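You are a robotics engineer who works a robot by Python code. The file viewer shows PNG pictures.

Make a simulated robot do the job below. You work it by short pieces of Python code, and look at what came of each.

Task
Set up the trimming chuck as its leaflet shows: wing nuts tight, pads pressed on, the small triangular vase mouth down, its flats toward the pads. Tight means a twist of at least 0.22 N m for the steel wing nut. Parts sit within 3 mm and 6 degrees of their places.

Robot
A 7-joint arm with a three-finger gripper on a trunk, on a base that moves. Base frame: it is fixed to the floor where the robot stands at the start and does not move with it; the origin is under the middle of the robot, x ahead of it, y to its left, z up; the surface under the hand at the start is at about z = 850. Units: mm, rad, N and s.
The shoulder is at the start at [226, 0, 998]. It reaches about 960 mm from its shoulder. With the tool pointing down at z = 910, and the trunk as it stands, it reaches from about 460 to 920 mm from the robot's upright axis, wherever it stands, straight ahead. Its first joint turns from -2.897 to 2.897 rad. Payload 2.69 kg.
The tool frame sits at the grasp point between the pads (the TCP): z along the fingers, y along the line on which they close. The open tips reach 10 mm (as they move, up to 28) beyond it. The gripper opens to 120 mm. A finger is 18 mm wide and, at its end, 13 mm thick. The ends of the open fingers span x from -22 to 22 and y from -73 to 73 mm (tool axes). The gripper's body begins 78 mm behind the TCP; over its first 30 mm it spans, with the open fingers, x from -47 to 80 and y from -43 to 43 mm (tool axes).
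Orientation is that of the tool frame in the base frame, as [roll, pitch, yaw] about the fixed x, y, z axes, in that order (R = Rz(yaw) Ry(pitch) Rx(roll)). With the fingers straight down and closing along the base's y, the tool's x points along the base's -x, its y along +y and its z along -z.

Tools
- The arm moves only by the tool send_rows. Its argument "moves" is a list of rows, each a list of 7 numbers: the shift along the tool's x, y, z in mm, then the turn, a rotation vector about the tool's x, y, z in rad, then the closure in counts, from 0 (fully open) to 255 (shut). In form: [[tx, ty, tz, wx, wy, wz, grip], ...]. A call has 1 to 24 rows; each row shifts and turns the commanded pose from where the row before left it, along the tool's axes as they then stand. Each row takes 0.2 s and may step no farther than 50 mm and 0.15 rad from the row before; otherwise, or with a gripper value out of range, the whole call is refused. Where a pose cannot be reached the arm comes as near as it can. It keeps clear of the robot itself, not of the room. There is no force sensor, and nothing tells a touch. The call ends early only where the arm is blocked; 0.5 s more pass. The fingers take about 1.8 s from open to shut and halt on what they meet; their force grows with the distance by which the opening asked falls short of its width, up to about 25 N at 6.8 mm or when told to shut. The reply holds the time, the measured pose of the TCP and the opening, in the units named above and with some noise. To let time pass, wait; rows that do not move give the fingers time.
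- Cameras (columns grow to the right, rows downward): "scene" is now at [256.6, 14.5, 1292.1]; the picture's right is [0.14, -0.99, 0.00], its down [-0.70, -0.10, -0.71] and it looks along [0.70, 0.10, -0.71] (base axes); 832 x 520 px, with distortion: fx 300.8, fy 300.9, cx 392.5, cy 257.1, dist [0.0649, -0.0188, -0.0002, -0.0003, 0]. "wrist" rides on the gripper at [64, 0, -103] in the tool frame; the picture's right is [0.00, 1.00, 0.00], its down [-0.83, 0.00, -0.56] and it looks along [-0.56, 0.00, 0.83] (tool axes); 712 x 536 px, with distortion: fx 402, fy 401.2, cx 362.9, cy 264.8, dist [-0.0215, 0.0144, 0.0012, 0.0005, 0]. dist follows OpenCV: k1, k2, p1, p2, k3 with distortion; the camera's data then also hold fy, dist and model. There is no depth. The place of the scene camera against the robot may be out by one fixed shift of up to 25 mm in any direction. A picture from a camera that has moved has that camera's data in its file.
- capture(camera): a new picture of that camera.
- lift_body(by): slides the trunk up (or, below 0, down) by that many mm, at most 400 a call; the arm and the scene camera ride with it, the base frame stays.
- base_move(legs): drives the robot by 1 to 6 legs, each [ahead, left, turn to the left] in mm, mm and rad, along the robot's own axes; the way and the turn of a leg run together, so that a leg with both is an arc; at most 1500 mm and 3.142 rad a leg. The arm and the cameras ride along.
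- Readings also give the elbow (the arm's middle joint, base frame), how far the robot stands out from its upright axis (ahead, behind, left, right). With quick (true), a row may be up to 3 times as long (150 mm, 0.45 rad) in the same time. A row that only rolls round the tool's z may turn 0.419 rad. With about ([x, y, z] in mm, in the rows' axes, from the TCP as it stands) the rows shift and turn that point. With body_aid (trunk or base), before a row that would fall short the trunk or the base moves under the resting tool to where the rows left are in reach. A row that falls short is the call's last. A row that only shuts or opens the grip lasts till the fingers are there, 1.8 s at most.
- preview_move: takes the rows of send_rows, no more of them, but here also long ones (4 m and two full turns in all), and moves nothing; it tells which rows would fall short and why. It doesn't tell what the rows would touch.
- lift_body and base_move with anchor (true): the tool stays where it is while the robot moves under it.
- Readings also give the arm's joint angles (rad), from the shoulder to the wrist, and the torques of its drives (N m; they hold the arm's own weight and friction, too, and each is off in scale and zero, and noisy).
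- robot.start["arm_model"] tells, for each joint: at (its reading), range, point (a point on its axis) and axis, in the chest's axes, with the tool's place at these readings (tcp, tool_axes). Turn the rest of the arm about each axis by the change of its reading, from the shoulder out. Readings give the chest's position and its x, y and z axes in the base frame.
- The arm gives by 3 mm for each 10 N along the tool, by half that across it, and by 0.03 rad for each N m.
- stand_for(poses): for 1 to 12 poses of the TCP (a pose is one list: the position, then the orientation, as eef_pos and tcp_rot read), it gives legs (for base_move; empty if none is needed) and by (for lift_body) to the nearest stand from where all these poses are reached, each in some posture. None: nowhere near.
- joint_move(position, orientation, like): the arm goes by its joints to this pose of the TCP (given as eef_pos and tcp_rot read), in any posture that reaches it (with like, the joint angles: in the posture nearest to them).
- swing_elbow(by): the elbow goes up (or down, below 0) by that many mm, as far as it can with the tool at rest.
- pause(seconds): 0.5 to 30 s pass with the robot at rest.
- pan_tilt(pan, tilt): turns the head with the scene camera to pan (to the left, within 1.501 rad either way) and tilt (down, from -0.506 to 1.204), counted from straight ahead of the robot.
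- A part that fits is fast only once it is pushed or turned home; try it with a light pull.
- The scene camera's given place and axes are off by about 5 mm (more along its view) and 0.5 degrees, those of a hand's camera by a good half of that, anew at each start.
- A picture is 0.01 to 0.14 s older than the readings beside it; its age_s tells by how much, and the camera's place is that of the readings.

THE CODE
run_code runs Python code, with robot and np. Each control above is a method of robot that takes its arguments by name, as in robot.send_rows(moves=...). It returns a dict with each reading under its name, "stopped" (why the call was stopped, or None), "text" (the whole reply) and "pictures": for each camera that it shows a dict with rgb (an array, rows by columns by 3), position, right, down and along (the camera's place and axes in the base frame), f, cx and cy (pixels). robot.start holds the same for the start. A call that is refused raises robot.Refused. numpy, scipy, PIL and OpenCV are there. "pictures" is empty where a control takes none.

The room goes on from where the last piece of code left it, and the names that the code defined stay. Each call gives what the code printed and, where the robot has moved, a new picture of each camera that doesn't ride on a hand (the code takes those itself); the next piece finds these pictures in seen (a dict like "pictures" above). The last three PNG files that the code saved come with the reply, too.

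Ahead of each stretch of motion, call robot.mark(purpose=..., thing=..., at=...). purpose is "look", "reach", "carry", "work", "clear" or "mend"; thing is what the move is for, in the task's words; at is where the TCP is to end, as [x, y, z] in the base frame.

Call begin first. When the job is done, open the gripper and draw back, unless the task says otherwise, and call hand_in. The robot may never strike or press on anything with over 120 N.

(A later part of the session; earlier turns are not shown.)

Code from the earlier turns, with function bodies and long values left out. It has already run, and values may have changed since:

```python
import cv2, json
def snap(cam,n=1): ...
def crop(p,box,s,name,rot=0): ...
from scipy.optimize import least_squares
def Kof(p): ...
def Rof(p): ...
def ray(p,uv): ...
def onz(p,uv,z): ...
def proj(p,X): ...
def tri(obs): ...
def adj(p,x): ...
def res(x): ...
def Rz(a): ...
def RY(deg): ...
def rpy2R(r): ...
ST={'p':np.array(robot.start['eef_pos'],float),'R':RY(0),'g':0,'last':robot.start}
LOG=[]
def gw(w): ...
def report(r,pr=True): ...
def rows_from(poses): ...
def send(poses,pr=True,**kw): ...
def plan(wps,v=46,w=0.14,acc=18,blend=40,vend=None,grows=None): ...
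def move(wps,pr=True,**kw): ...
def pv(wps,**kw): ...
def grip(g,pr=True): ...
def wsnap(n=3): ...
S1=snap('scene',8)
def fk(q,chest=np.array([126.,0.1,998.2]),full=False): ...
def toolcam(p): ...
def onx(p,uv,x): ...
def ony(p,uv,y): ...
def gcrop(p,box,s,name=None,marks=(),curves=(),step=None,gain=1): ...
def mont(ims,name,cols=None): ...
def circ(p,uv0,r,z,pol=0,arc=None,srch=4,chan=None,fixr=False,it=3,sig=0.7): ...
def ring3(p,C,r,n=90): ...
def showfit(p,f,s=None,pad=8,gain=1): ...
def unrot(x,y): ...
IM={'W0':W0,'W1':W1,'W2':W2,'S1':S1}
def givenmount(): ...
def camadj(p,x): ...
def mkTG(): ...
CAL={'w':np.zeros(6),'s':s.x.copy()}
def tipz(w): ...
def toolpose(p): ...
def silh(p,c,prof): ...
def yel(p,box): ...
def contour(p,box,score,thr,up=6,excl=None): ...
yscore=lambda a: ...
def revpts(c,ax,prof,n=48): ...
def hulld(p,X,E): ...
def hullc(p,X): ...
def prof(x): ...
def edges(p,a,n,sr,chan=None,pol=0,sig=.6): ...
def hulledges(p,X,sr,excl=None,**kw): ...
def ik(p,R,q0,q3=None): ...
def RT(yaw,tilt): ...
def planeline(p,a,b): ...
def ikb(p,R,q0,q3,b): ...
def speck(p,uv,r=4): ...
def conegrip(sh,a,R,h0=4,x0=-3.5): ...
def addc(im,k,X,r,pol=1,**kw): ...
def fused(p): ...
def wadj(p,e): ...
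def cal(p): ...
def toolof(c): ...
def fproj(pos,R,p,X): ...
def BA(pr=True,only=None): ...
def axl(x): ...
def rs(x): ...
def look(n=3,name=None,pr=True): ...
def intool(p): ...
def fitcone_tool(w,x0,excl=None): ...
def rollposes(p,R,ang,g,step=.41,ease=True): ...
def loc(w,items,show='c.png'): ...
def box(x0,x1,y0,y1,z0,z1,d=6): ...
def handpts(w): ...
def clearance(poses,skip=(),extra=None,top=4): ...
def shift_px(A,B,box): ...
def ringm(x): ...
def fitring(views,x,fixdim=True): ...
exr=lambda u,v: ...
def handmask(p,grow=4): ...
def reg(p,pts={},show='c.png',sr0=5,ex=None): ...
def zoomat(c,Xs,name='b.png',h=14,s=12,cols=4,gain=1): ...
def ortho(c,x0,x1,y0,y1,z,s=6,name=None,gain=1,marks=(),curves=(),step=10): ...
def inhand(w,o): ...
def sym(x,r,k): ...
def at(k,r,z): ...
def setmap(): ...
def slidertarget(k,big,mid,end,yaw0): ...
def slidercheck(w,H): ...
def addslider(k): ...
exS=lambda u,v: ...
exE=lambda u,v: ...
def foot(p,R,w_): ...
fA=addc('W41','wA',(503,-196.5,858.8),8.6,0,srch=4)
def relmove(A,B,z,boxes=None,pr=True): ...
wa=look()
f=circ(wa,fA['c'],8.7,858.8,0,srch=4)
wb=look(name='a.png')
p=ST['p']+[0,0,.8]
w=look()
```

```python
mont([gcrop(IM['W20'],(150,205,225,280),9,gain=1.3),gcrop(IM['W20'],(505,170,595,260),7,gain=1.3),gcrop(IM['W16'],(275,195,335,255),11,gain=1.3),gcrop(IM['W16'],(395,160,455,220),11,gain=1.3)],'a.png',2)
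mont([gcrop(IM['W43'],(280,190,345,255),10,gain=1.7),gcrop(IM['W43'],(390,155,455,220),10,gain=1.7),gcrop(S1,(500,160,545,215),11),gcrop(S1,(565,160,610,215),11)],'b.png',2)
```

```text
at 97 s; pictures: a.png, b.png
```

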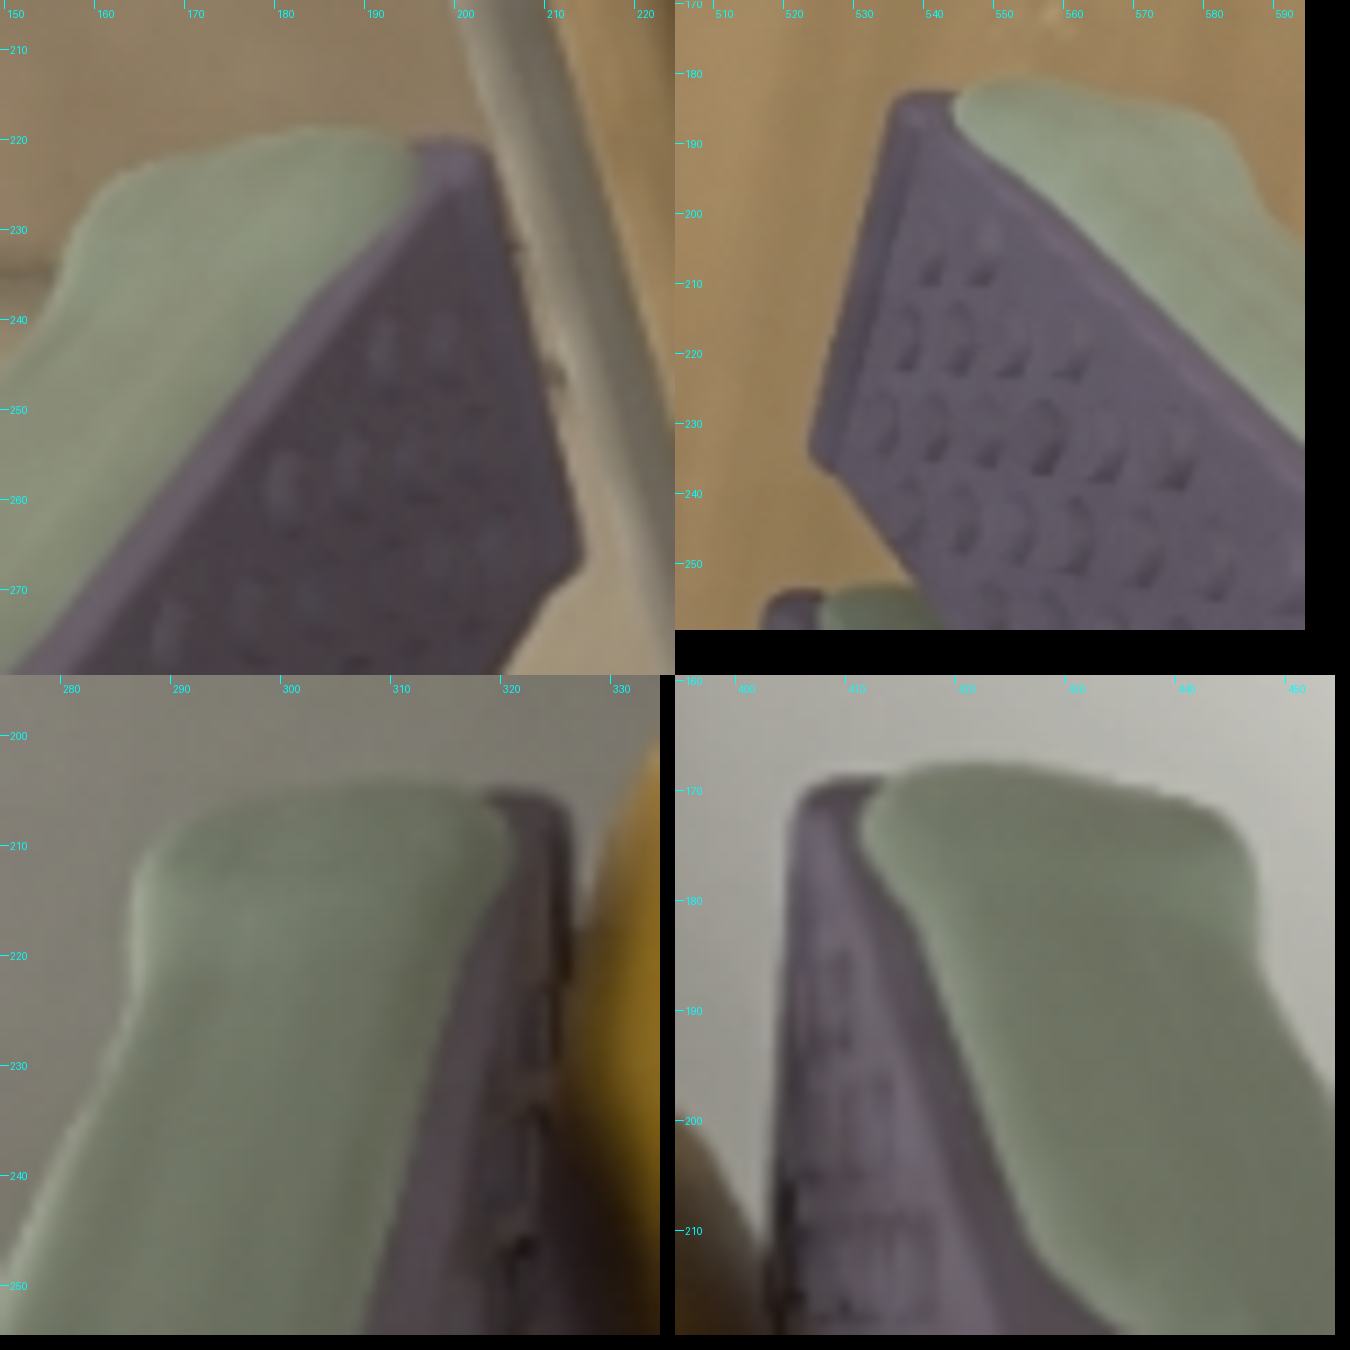

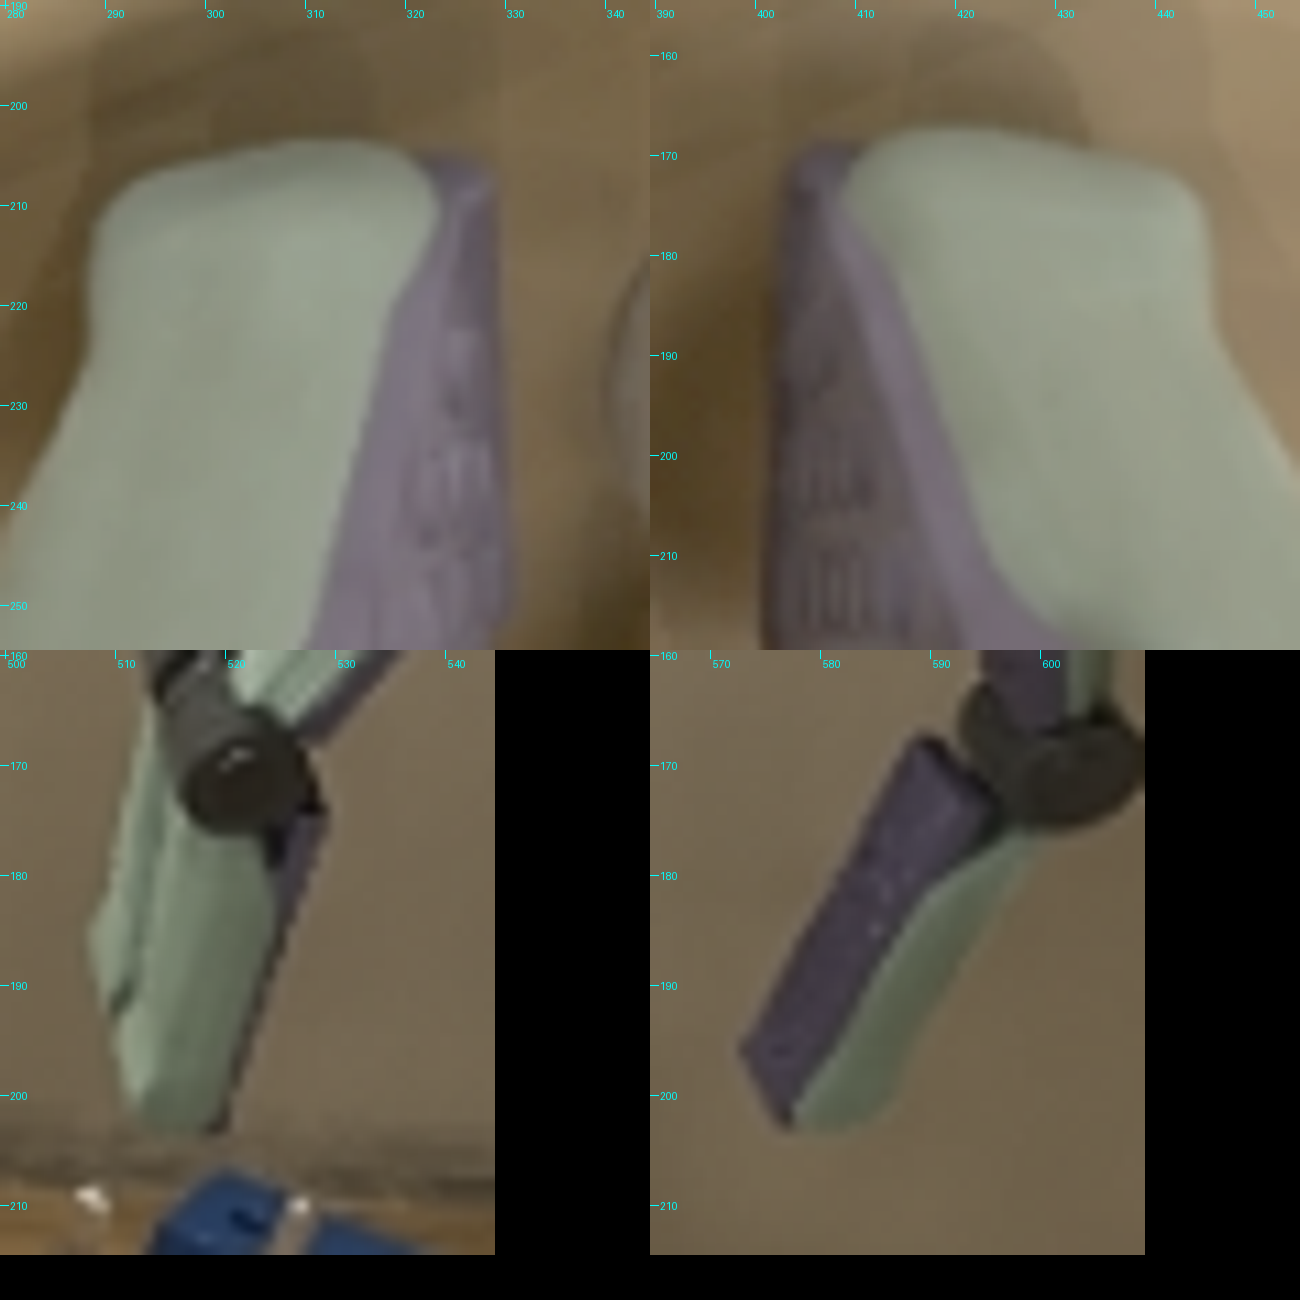

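```python
def fkz(): L=LOG[-1]; return fk(L['q'],np.array(ST['last']['chest position']))[0]
print(fkz()-ST['p'])
f=circ(w,fA['c'],8.8,859,0,srch=4,arc=[(-60,20),(120,200)]); tp,tR=toolof(w); print(f['c'],f['r'],tp)
robot.mark(purpose='mend',thing='washer 1',at=[502,-196,886])
p=np.r_[ST['p'][:2]+(f['c']-tp)[:2],883.0]
send([(ST['p'],ST['R'],gw(23))]+[(ST['p']+(p-ST['p'])*u,ST['R'],gw(23)) for u in(.45,.8,1)]+[(p,ST['R'],gw(19.3)),(p,ST['R'],gw(15.6))])
w=look(); print(fkz()); gcrop(w,(310,180,420,280),8,'b.png',gain=1.4)
```

```text
[ 0.44 -1.    2.06]
[ 502.34 -196.04  859.  ] 8.943116886282306 [ 501.11 -196.41  895.36]
t 99.1 p [ 504.1 -195.1  887.2] err [2.07 0.92 4.2 ] rot err deg [-0.05 -0.23 -0.14] w 14.8 g 222 
   q [1.534, 1.73, -1.175, 2.47, -1.161, 1.684, -1.799] tq [0.23, 9.78, 5.95, -3.13, -0.15, -0.16, 0.01] stop None
W46 tool [ 503.9  -195.55  887.2 ] err [1.87 0.48 4.2 ] rot [ 0.02 -0.15 -0.15]
[ 502.93 -197.47  886.86]
at 99 s; pictures: scene, b.png
```

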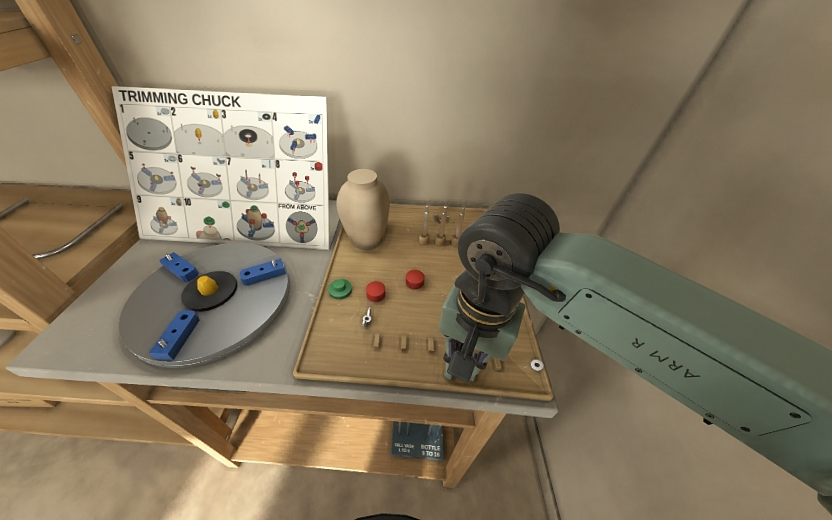

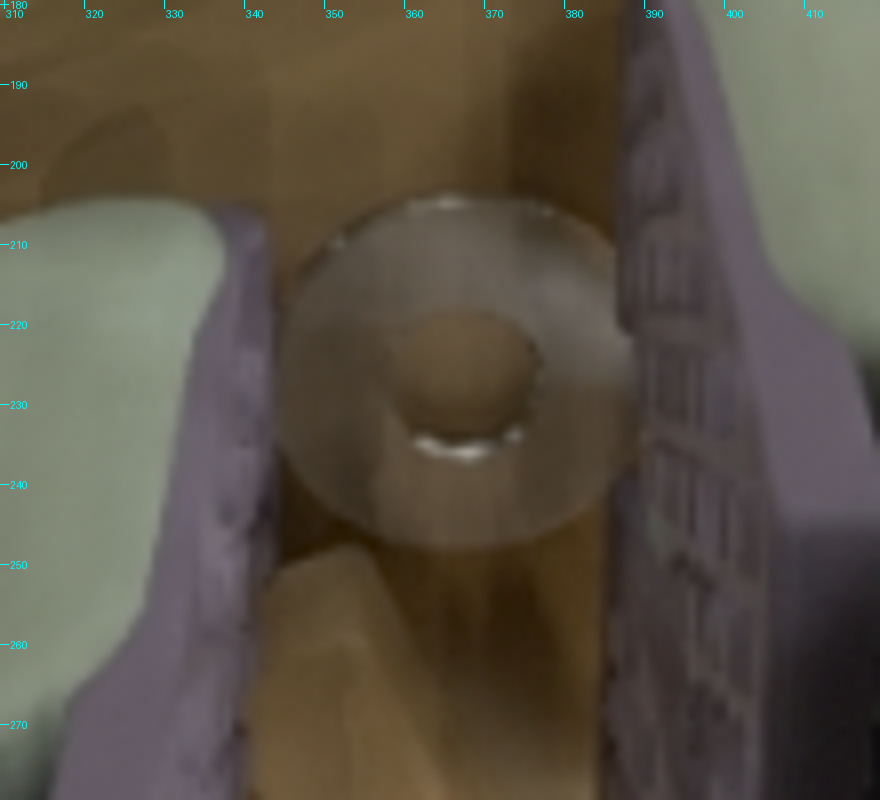

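```python
move([(ST['p']+[0,0,9],)],acc=1.5,v=2.5)
w=look(); mont([gcrop(IM['W46'],(310,180,420,280),6,gain=1.4),gcrop(w,(310,180,420,280),6,gain=1.4)],'b.png')
```

```text
t 100.8 p [ 503.3 -196.2  892.4] err [ 1.27 -0.18  0.4 ] rot err deg [ 0.1  -0.16 -0.14] w 20.8 g 222 
   q [1.534, 1.737, -1.154, 2.463, -1.14, 1.693, -1.801] tq [-0.16, 10.7, 7.55, -4.44, -0.09, -0.08, 0.09] stop None
W47 tool [ 503.03 -196.22  893.03] err [ 0.99 -0.2   1.03] rot [ 0.08 -0.09 -0.11]
at 101 s; pictures: scene, b.png
```

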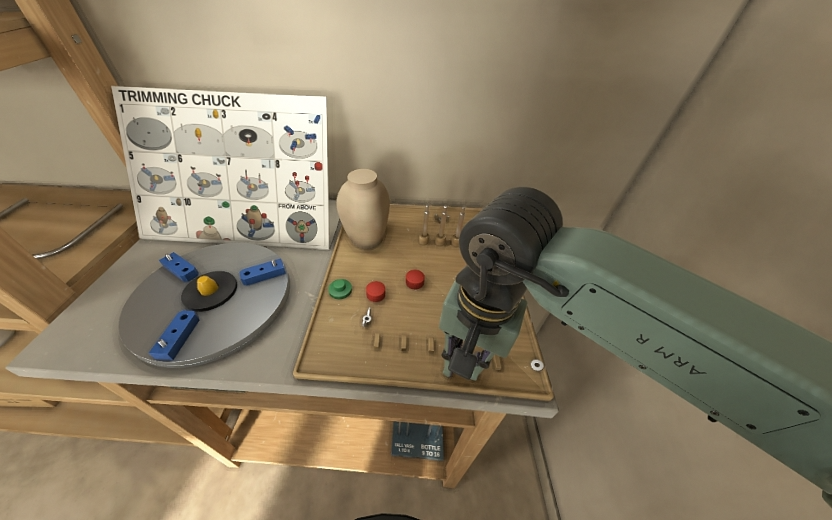

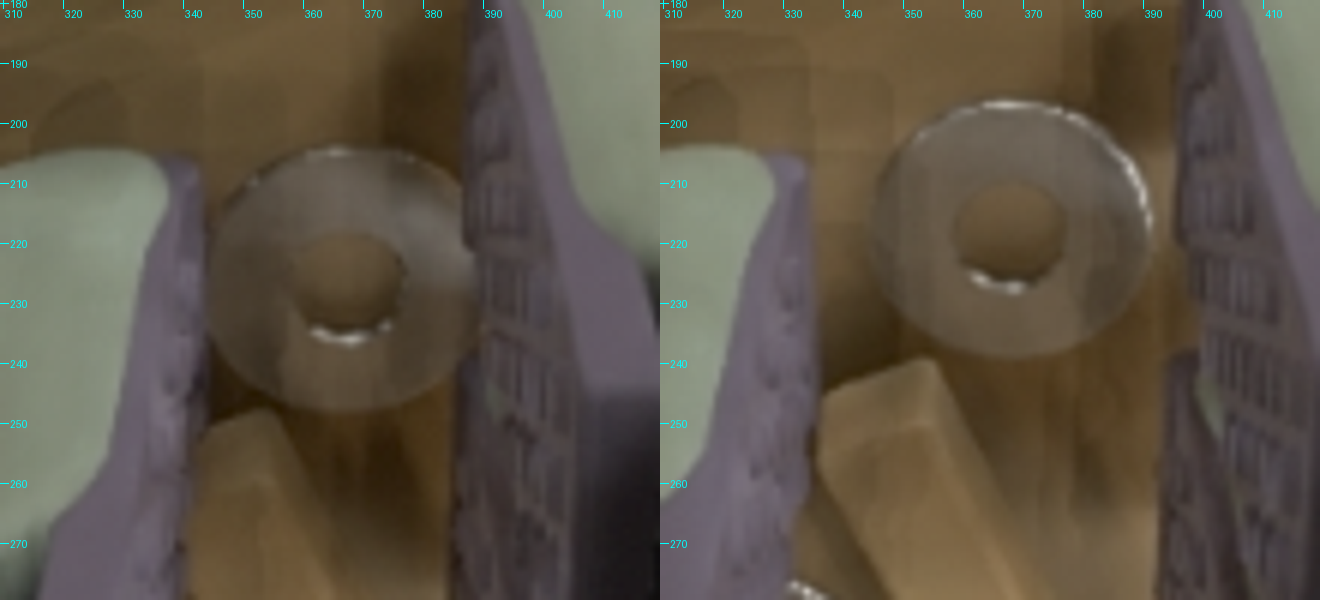

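```python
print(ST['last']['text'])
q=snap('wrist',2); crop(q,(0,0,712,536),2,'a.png',180); gcrop(q,(310,180,420,280),6,'b.png',gain=1.4)
```

```text
clock: 100.8
eef_pos: [503.3, -196.2, 892.4]
tcp_rot: [3.139, 0.002, 2.79]
gripper_width: 20.8
joint angles: [1.534, 1.737, -1.154, 2.463, -1.14, 1.693, -1.801]
joint torques: [-0.16, 10.7, 7.55, -4.44, -0.09, -0.08, 0.09]
elbow: [284.5, -478.7, 1069.9]
joints allow a turn about the tool's z of: [1.047, -1.222]
trunk travel left (down, up): [-575.0, 38.0]
robot x, y, heading: [8.1, -123.2, 0.001]
stands out: [543.0, 306.0, 306.0, 422.0]
chest position: [135.4, -125.7, 997.1]
chest axes: [[1.0, 0.0, 0.0], [0.0, 1.0, 0.0], [0.0, 0.0, 1.0]]
head pan, tilt: [0.143, 0.784]
at 101 s; pictures: a.png, b.png
```

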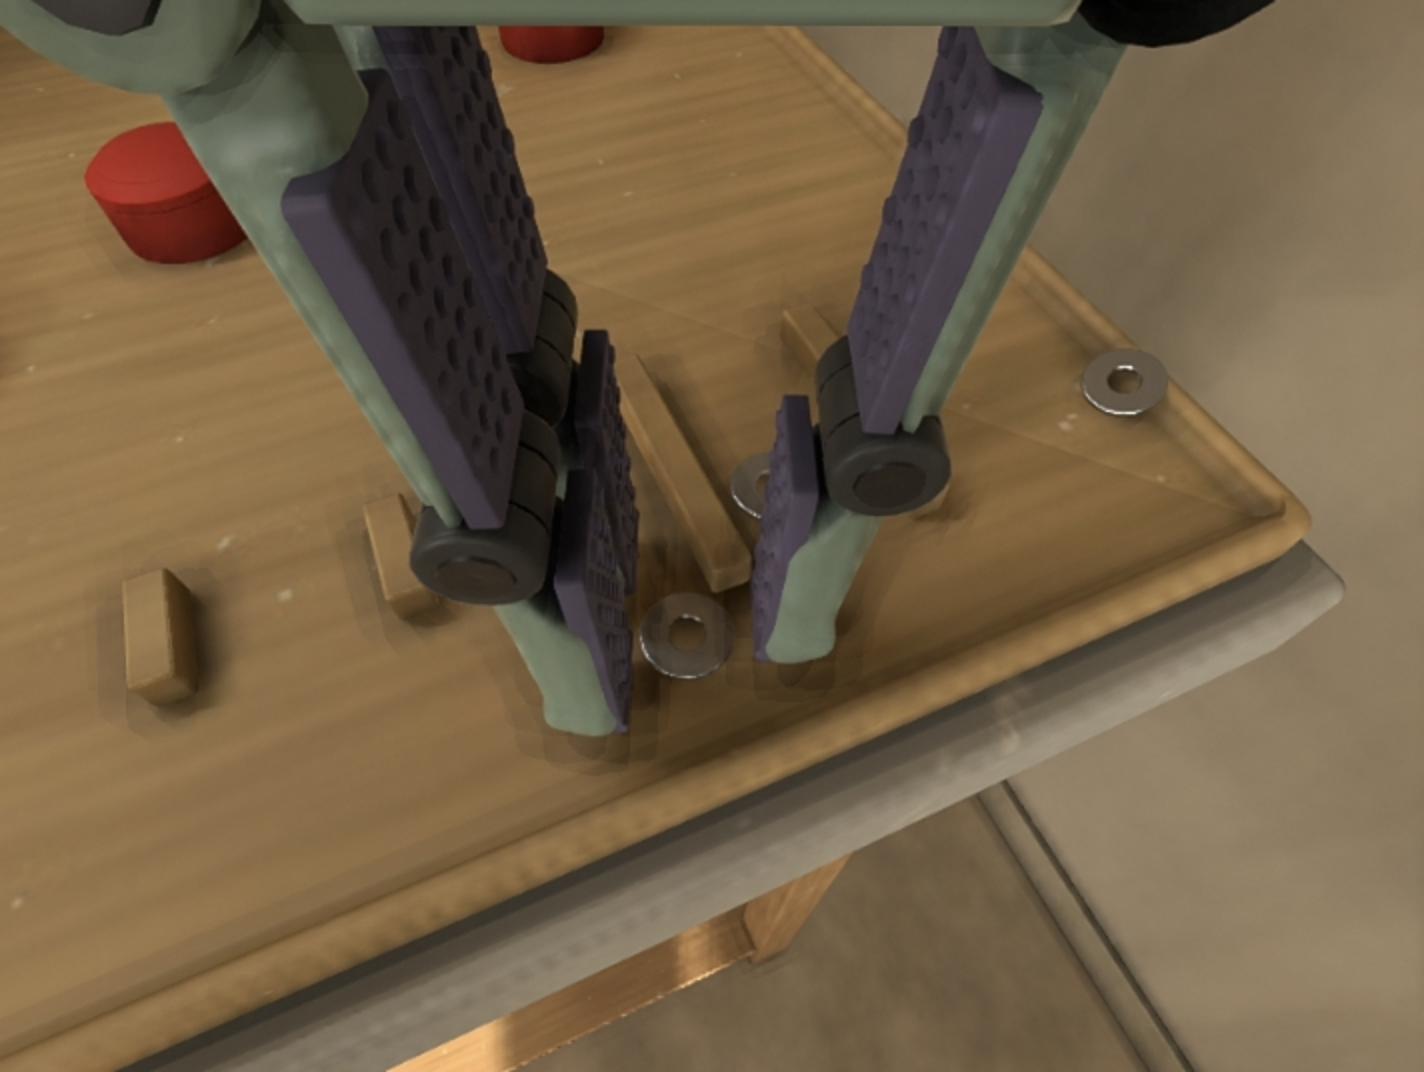

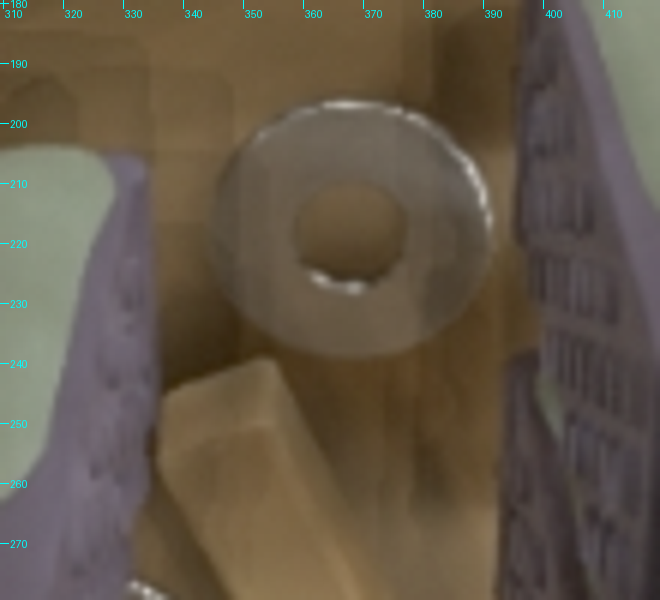

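```python
f=circ(w,(502.3,-196,859),8.9,859,0,srch=4); tp,tR=toolof(w); print(f['c'],f['r'],tp,tR.T@(f['c']-tp))
p=np.r_[ST['p'][:2]+(f['c']-tp)[:2]*.8,883.7]; g0=gw(21)
p0=ST['p'].copy(); R=ST['R']; g1=gw(15)
send([(p0+(p-p0)*u,R,g0) for u in(.45,.8,1,1)]+[(p,R,g1),(p,R,g1)]+[(p+[0,0,d],R,g1) for d in(1,2.5,5,8)])
w=look(); print(fkz()); mont([gcrop(IM['W46'],(310,180,420,280),6,gain=1.4),gcrop(w,(310,180,420,280),6,gain=1.4)],'b.png')
```

```text
[ 502.56 -194.81  859.  ] 8.851139380368453 [ 503.03 -196.22  893.03] [ 0.96  1.11 34.03]
t 103.3 p [ 502.9 -194.2  893.3] err [1.24 0.69 1.6 ] rot err deg [ 0.06 -0.27 -0.26] w 14.3 g 223 
   q [1.532, 1.737, -1.154, 2.466, -1.141, 1.691, -1.794] tq [-0.2, 11.04, 7.26, -4.72, 0.01, 0.01, 0.06] stop None
W48 tool [ 502.34 -194.01  892.74] err [0.68 0.88 1.04] rot [ 0.05 -0.2  -0.23]
[ 502.05 -196.03  893.37]
at 103 s; pictures: scene, b.png
```

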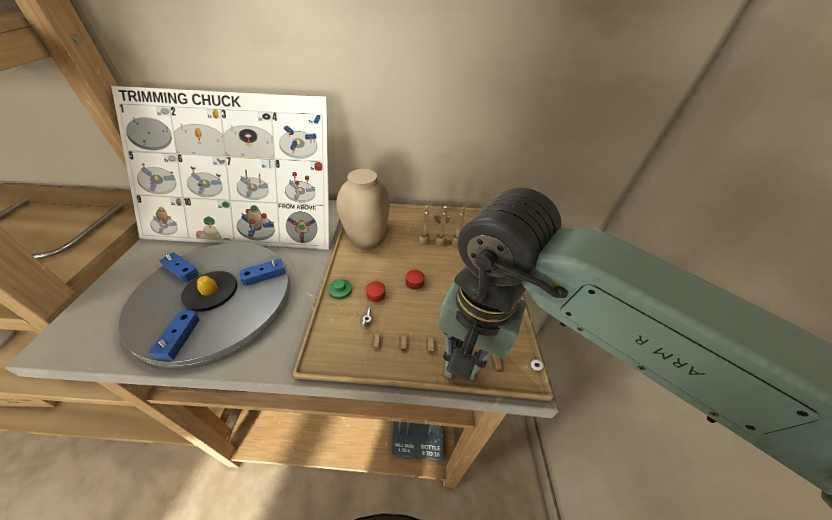

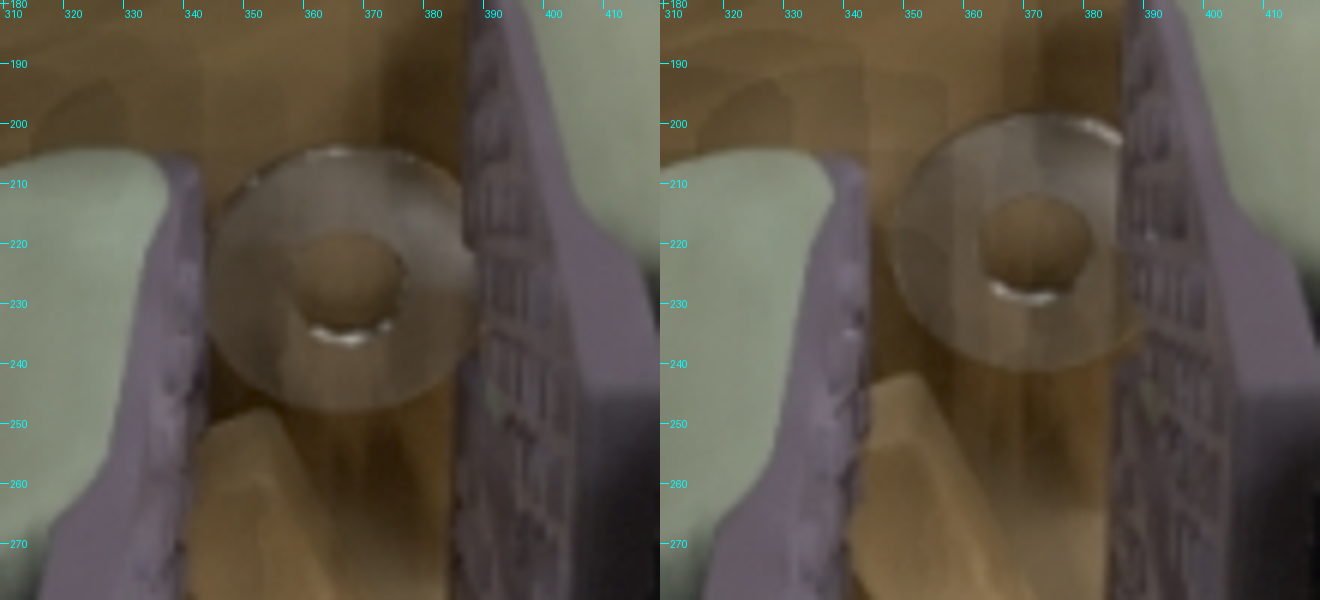

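```python
def findw(w,c0,z=859.,arc=None,srch=5):
    f=circ(w,(c0[0],c0[1],z),8.9,z,0,srch=srch,arc=arc); tp,tR=toolof(w); print('washer',f['c'],'r',round(f['r'],2),'rms',round(f['rms'],2),'in tool',tR.T@(f['c']-tp)); return f
f=findw(w,(503.3,-192.5),arc=[(-70,10),(130,330)]); tp,tR=toolof(w)
R=ST['R']; ey=R[:,1]; ex_=R[:,0]; g0=gw(25)
p0=ST['p'].copy(); p=np.r_[p0[:2]+(f['c']-tp)[:2],884.6]
p1=p+ey*(3.6+12); p2=p+ey*12+ex_*6.5
send([(p0,R,g0)]+[(p0+(p-p0)*u,R,g0) for u in(.5,.85,1)]+[(p+(p1-p)*u,R,g0) for u in(.15,.45,.8,1)]+[(p1-ey*3.6+ex_*2,R,g0),(p2,R,g0)])
w=look(name='a.png'); print(fkz()); f=findw(w,f['c']+12*ey); showfit(w,f).save('b.png')
```

```text
washer [ 503.16 -191.4   859.  ] r 8.95 rms 0.21 in tool [ 0.24  2.66 33.75]
t 105.9 p [ 502.9 -178.3  887. ] err [2.43 0.49 2.4 ] rot err deg [ 0.02 -0.37 -0.26] w 24.5 g 202 
   q [1.491, 1.744, -1.171, 2.487, -1.15, 1.665, -1.737] tq [0.48, 10.22, 6.38, -3.93, -0.22, 0.11, -0.04] stop None
W49 tool [ 501.91 -179.08  886.62] err [ 1.45 -0.29  2.02] rot [-0.02 -0.26 -0.22]
[ 501.7  -179.99  886.49]
washer [ 507.41 -181.67  859.  ] r 8.56 rms 0.24 in tool [-5.93 -0.57 27.64]
at 106 s; pictures: scene, a.png, b.png
```

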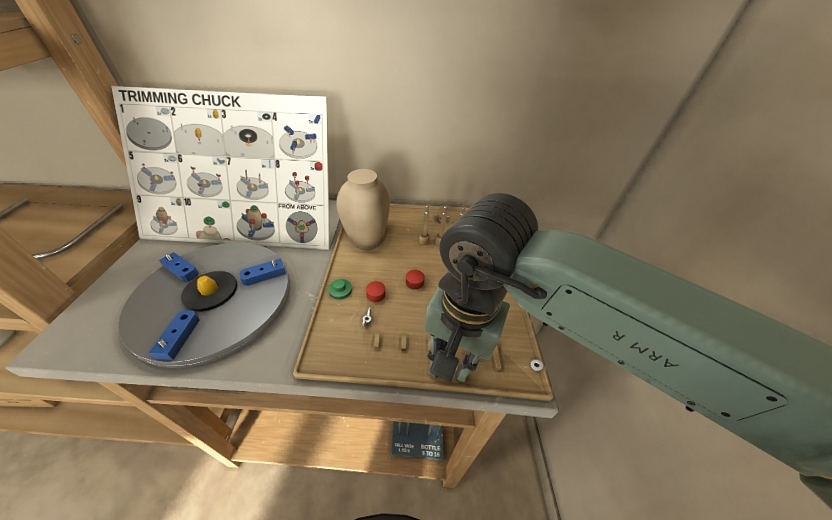

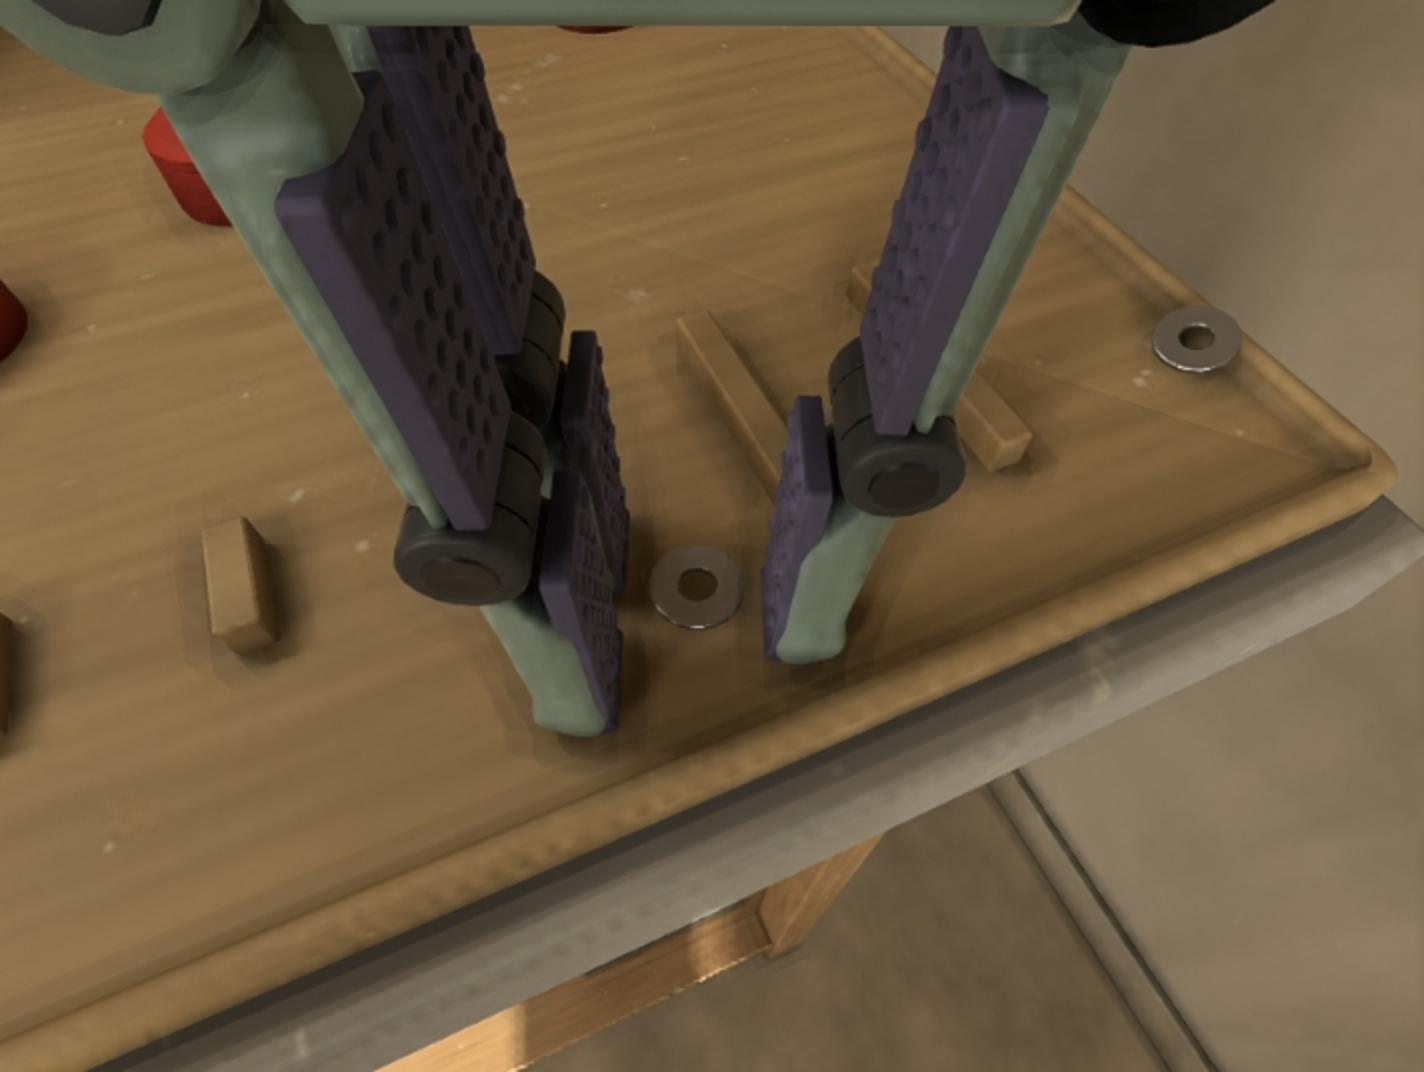

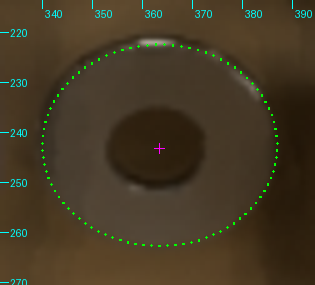

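```python
p=ST['p']+[0,0,-.8]+ex_*.4
send([(p,R,g0),(p,R,gw(15.5))])
w=look(); print(fkz()); gcrop(w,(310,190,420,290),8,'b.png',gain=1.5)
```

```text
t 106.6 p [ 501.4 -178.3  884.9] err [1.31 0.35 1.1 ] rot err deg [-0.08  0.21 -0.14] w 17.6 g 222 
   q [1.489, 1.745, -1.173, 2.485, -1.145, 1.669, -1.737] tq [-0.66, 10.14, 6.57, -3.9, -0.2, -0.06, 0.17] stop None
W50 tool [ 500.64 -178.46  885.94] err [0.55 0.19 2.14] rot [-0.06  0.24 -0.15]
[ 500.68 -180.24  886.34]
at 107 s; pictures: scene, b.png
```

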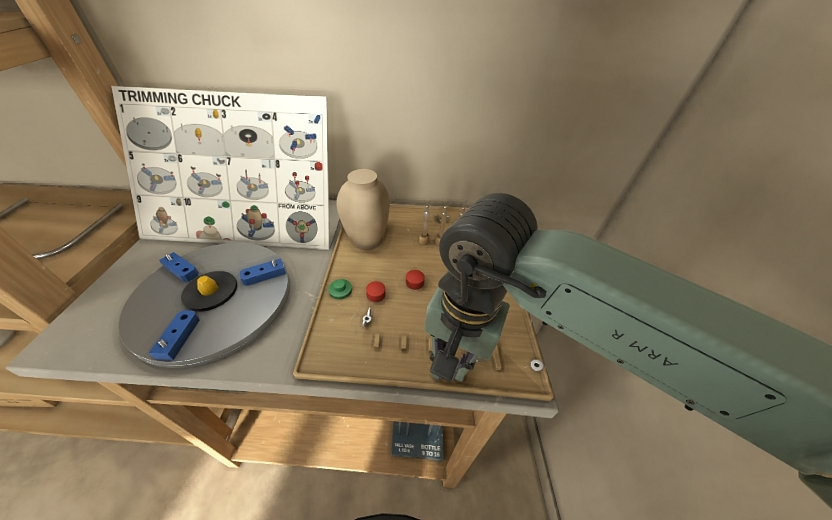

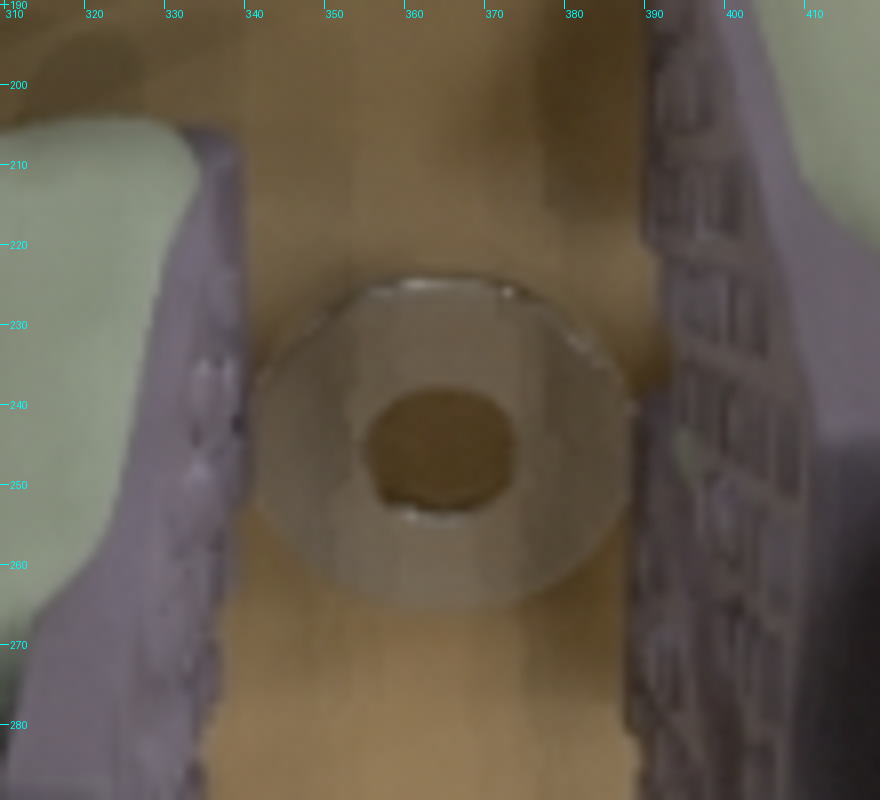

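```python
robot.mark(purpose='carry',thing='washer 1',at=[648,158,917])
move([(ST['p']+[0,0,12],)],acc=1.5,v=4)
w=look(); mont([gcrop(IM['W50'],(310,190,420,290),6,gain=1.4),gcrop(w,(310,190,420,290),6,gain=1.4)],'b.png')
```

```text
t 107.9 p [ 502.  -178.1  897. ] err [1.91 0.55 1.2 ] rot err deg [-0.15  0.36 -0.14] w 17.6 g 222 
   q [1.491, 1.768, -1.143, 2.47, -1.11, 1.676, -1.744] tq [-0.02, 10.31, 7.39, -4.34, 0.06, 0.01, 0.05] stop None
W51 tool [ 501.41 -177.98  897.41] err [1.32 0.67 1.61] rot [-0.11  0.35 -0.19]
at 108 s; pictures: scene, b.png
```

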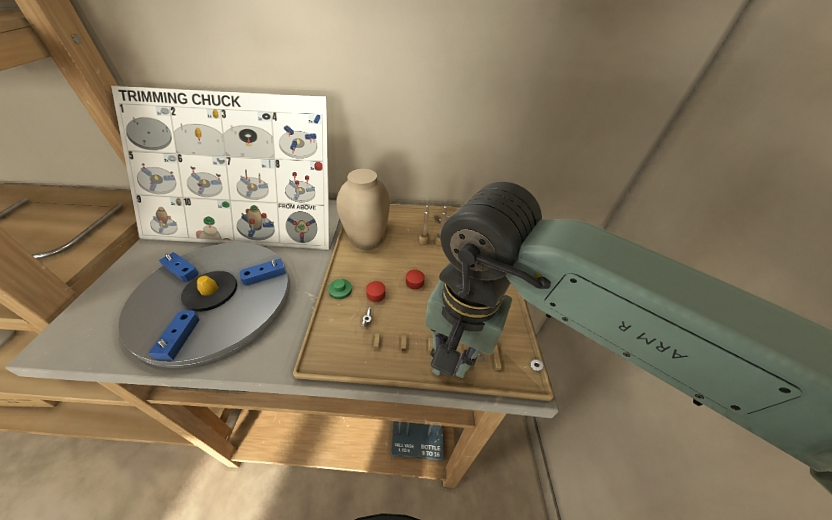

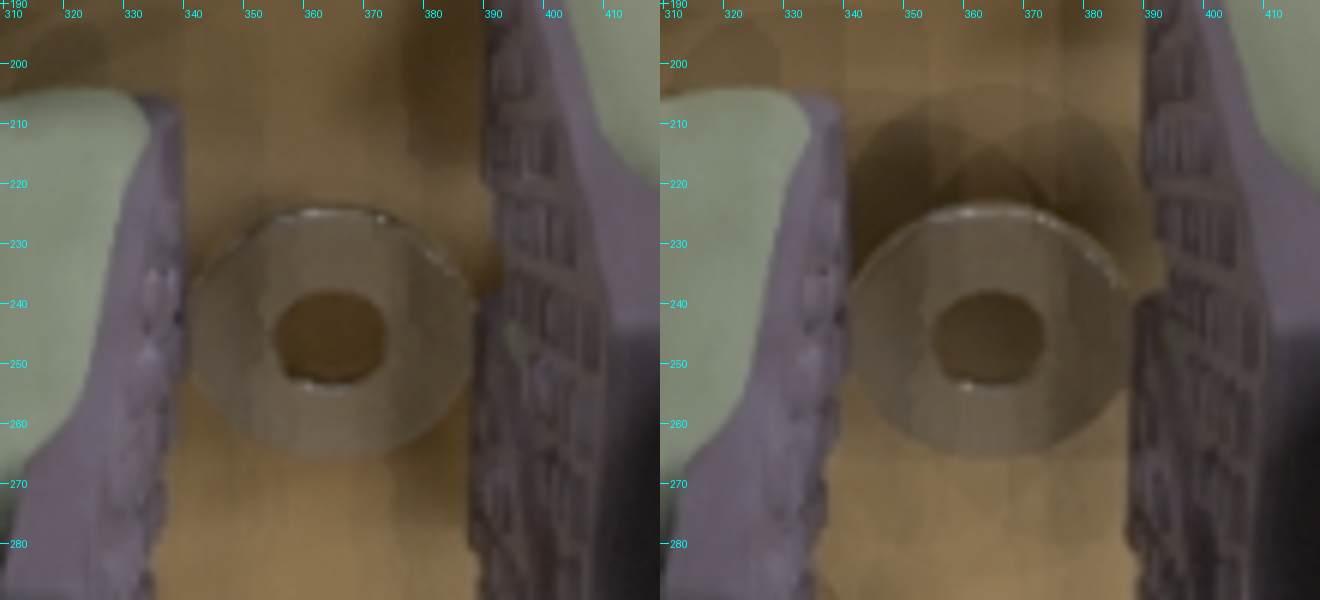

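```python
def inhandhole(w,uv,z,r,pol=0,srch=3):
    """circle in the tool's plane z; returns tool coordinates"""
    T=intool(w); F=np.diag([1.,-1,-1]); q=dict(T); q['position']=F@T['position']; q['right'],q['down'],q['along']=(F@Rof(T)).T
    f=circ(q,uv,r,-z,pol,srch=srch); f['t']=F@f['c']; f['q']=q; return f
f=inhandhole(w,(364.5,245.6),27.2,3.4); print(f['t'],f['r']); f2=inhandhole(w,(364.5,245.6),27.2,8.9); print(f2['t'],f2['r'])
wt=f['t'].copy()
def overstud(k,t,R,h): return CAL['X']['stud'+k]+[0,0,h]-R@t
P=overstud('R',wt,R,22)-[.9,.4,1]
wps=[(ST['p']+[0,0,45],),(P+[-8,-25,8],),(P,)]
ps=plan(wps,acc=10,vend=6,v=40,blend=30); clearance(ps,skip=('tray',)); send(ps)
w=look(name='a.png'); w=reg(w,show=None); f=inhandhole(w,f['uv'],27.2,3.4); print(f['t'],f['r']); zoomat(w,['studR'],h=40,s=10)
```

```text
[-6.9  -0.22 27.2 ] 3.42291196228636
[-6.6  -0.31 27.2 ] 9.062850721783038
clear: [('studR', 21.2), ('slR0', 32.3), ('slR1', 32.3), ('slR2', 32.3)]
t 111.2 p [643.6 160.6 950.4] err [ 2.38 -0.05  2.05] rot err deg [ 0.03  0.17 -0.14] w 17.6 g 222 
   q [0.295, 1.934, -1.405, 1.686, -1.187, 1.682, -1.346] tq [0.05, 14.95, 9.65, -3.7, -0.14, -0.19, 0.08] stop None
W52 tool [643.37 160.96 950.28] err [2.15 0.31 1.93] rot [ 0.02  0.13 -0.14]
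reg W52 adj [-0.48 -0.2  -0.39] [-0.03  0.02  0.02] n 55 med px 0.17 pts [] 
  tool [642.89 160.75 949.89] err [1.67 0.11 1.54] [-0.01  0.15 -0.12]
[-7.01 -0.16 27.2 ] 3.739608512364434
at 111 s; pictures: scene, a.png, b.png
```

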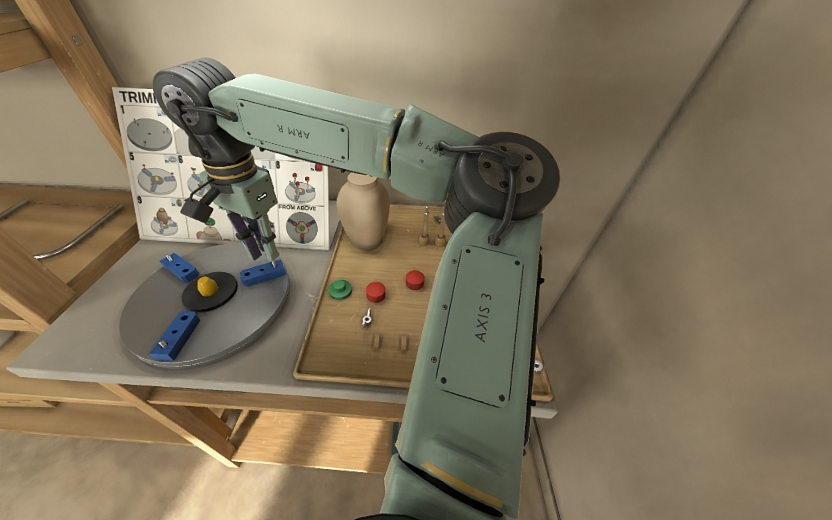

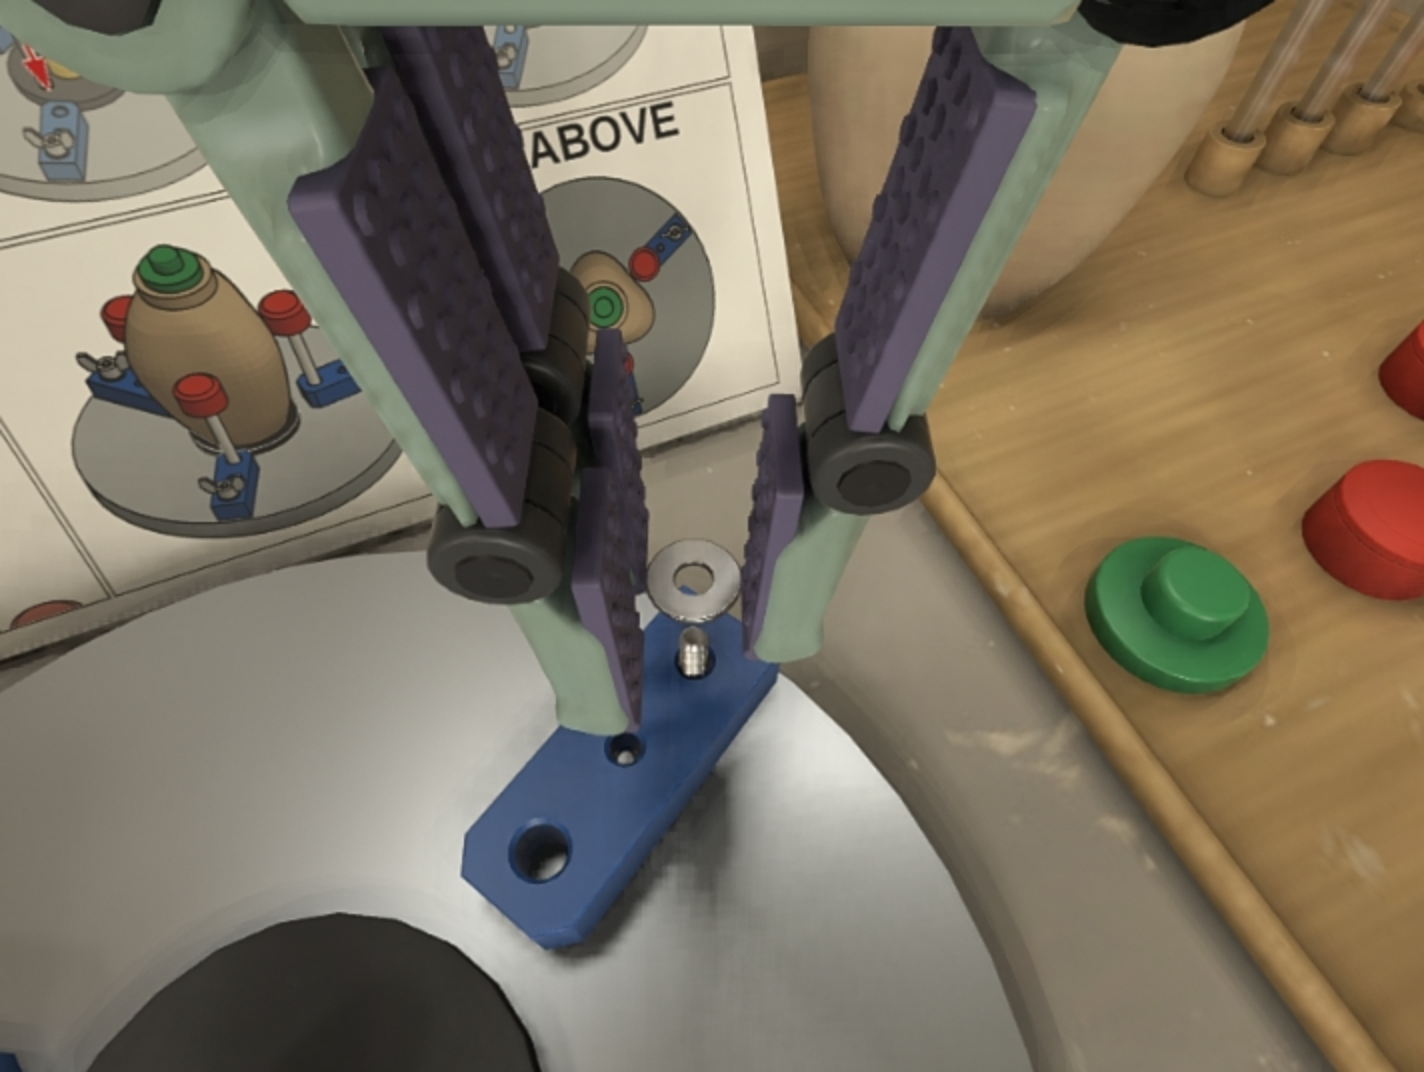

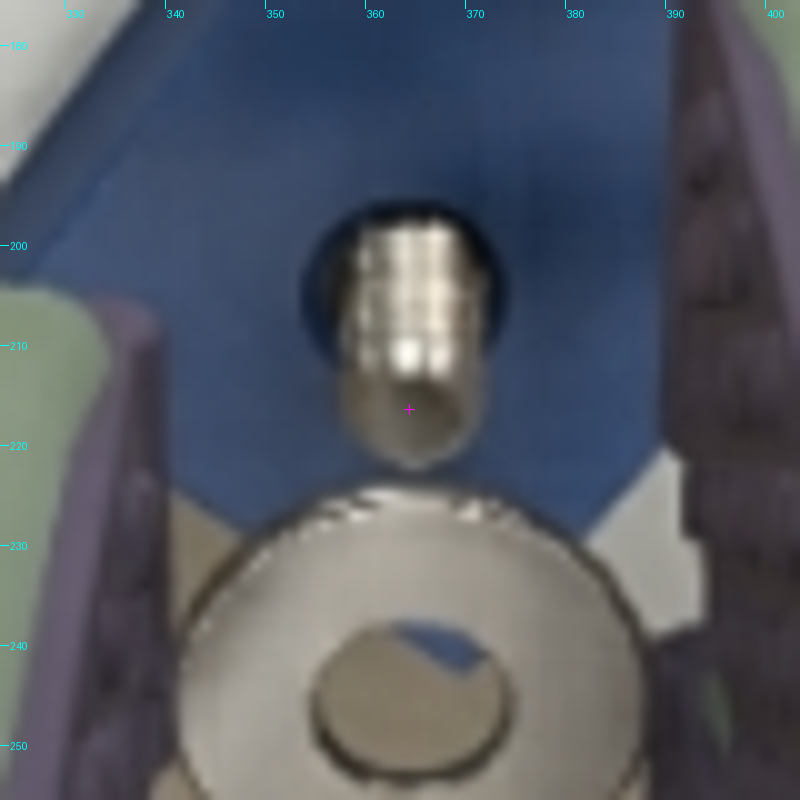

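```python
tp,tR=toolof(w); st=onz(w,(364.7,217.3),900.15); wc=tp+tR@f['t']; d=st-wc; print(st,wc,d)
move([(ST['p']+[d[0],d[1],d[2]+1.6+2],)],acc=5,vend=2,v=8)
w=look(); w=reg(w,show=None); tp,tR=toolof(w); print(tp+tR@f['t']-st); zoomat(w,[st],h=32,s=12)
```

```text
[648.95 158.44 900.15] [649.34 158.18 922.67] [ -0.39   0.25 -22.52]
t 112.5 p [642.8 160.9 931.1] err [ 1.97 -0.    1.67] rot err deg [ 0.22  0.16 -0.15] w 17.6 g 222 
   q [0.3, 1.911, -1.426, 1.714, -1.21, 1.655, -1.335] tq [0.28, 15.04, 9.66, -3.41, -0.12, -0.17, 0.06] stop None
W53 tool [642.03 160.73 931.24] err [ 1.2  -0.18  1.81] rot [ 0.2   0.14 -0.16]
reg W53 adj [-0.08 -0.1  -0.15] [-0.01  0.01  0.01] n 47 med px 0.21 pts [] 
  tool [641.95 160.62 931.09] err [ 1.12 -0.28  1.67] [ 0.18  0.14 -0.16]
[-0.55 -0.3   3.72]
at 113 s; pictures: scene, b.png
```

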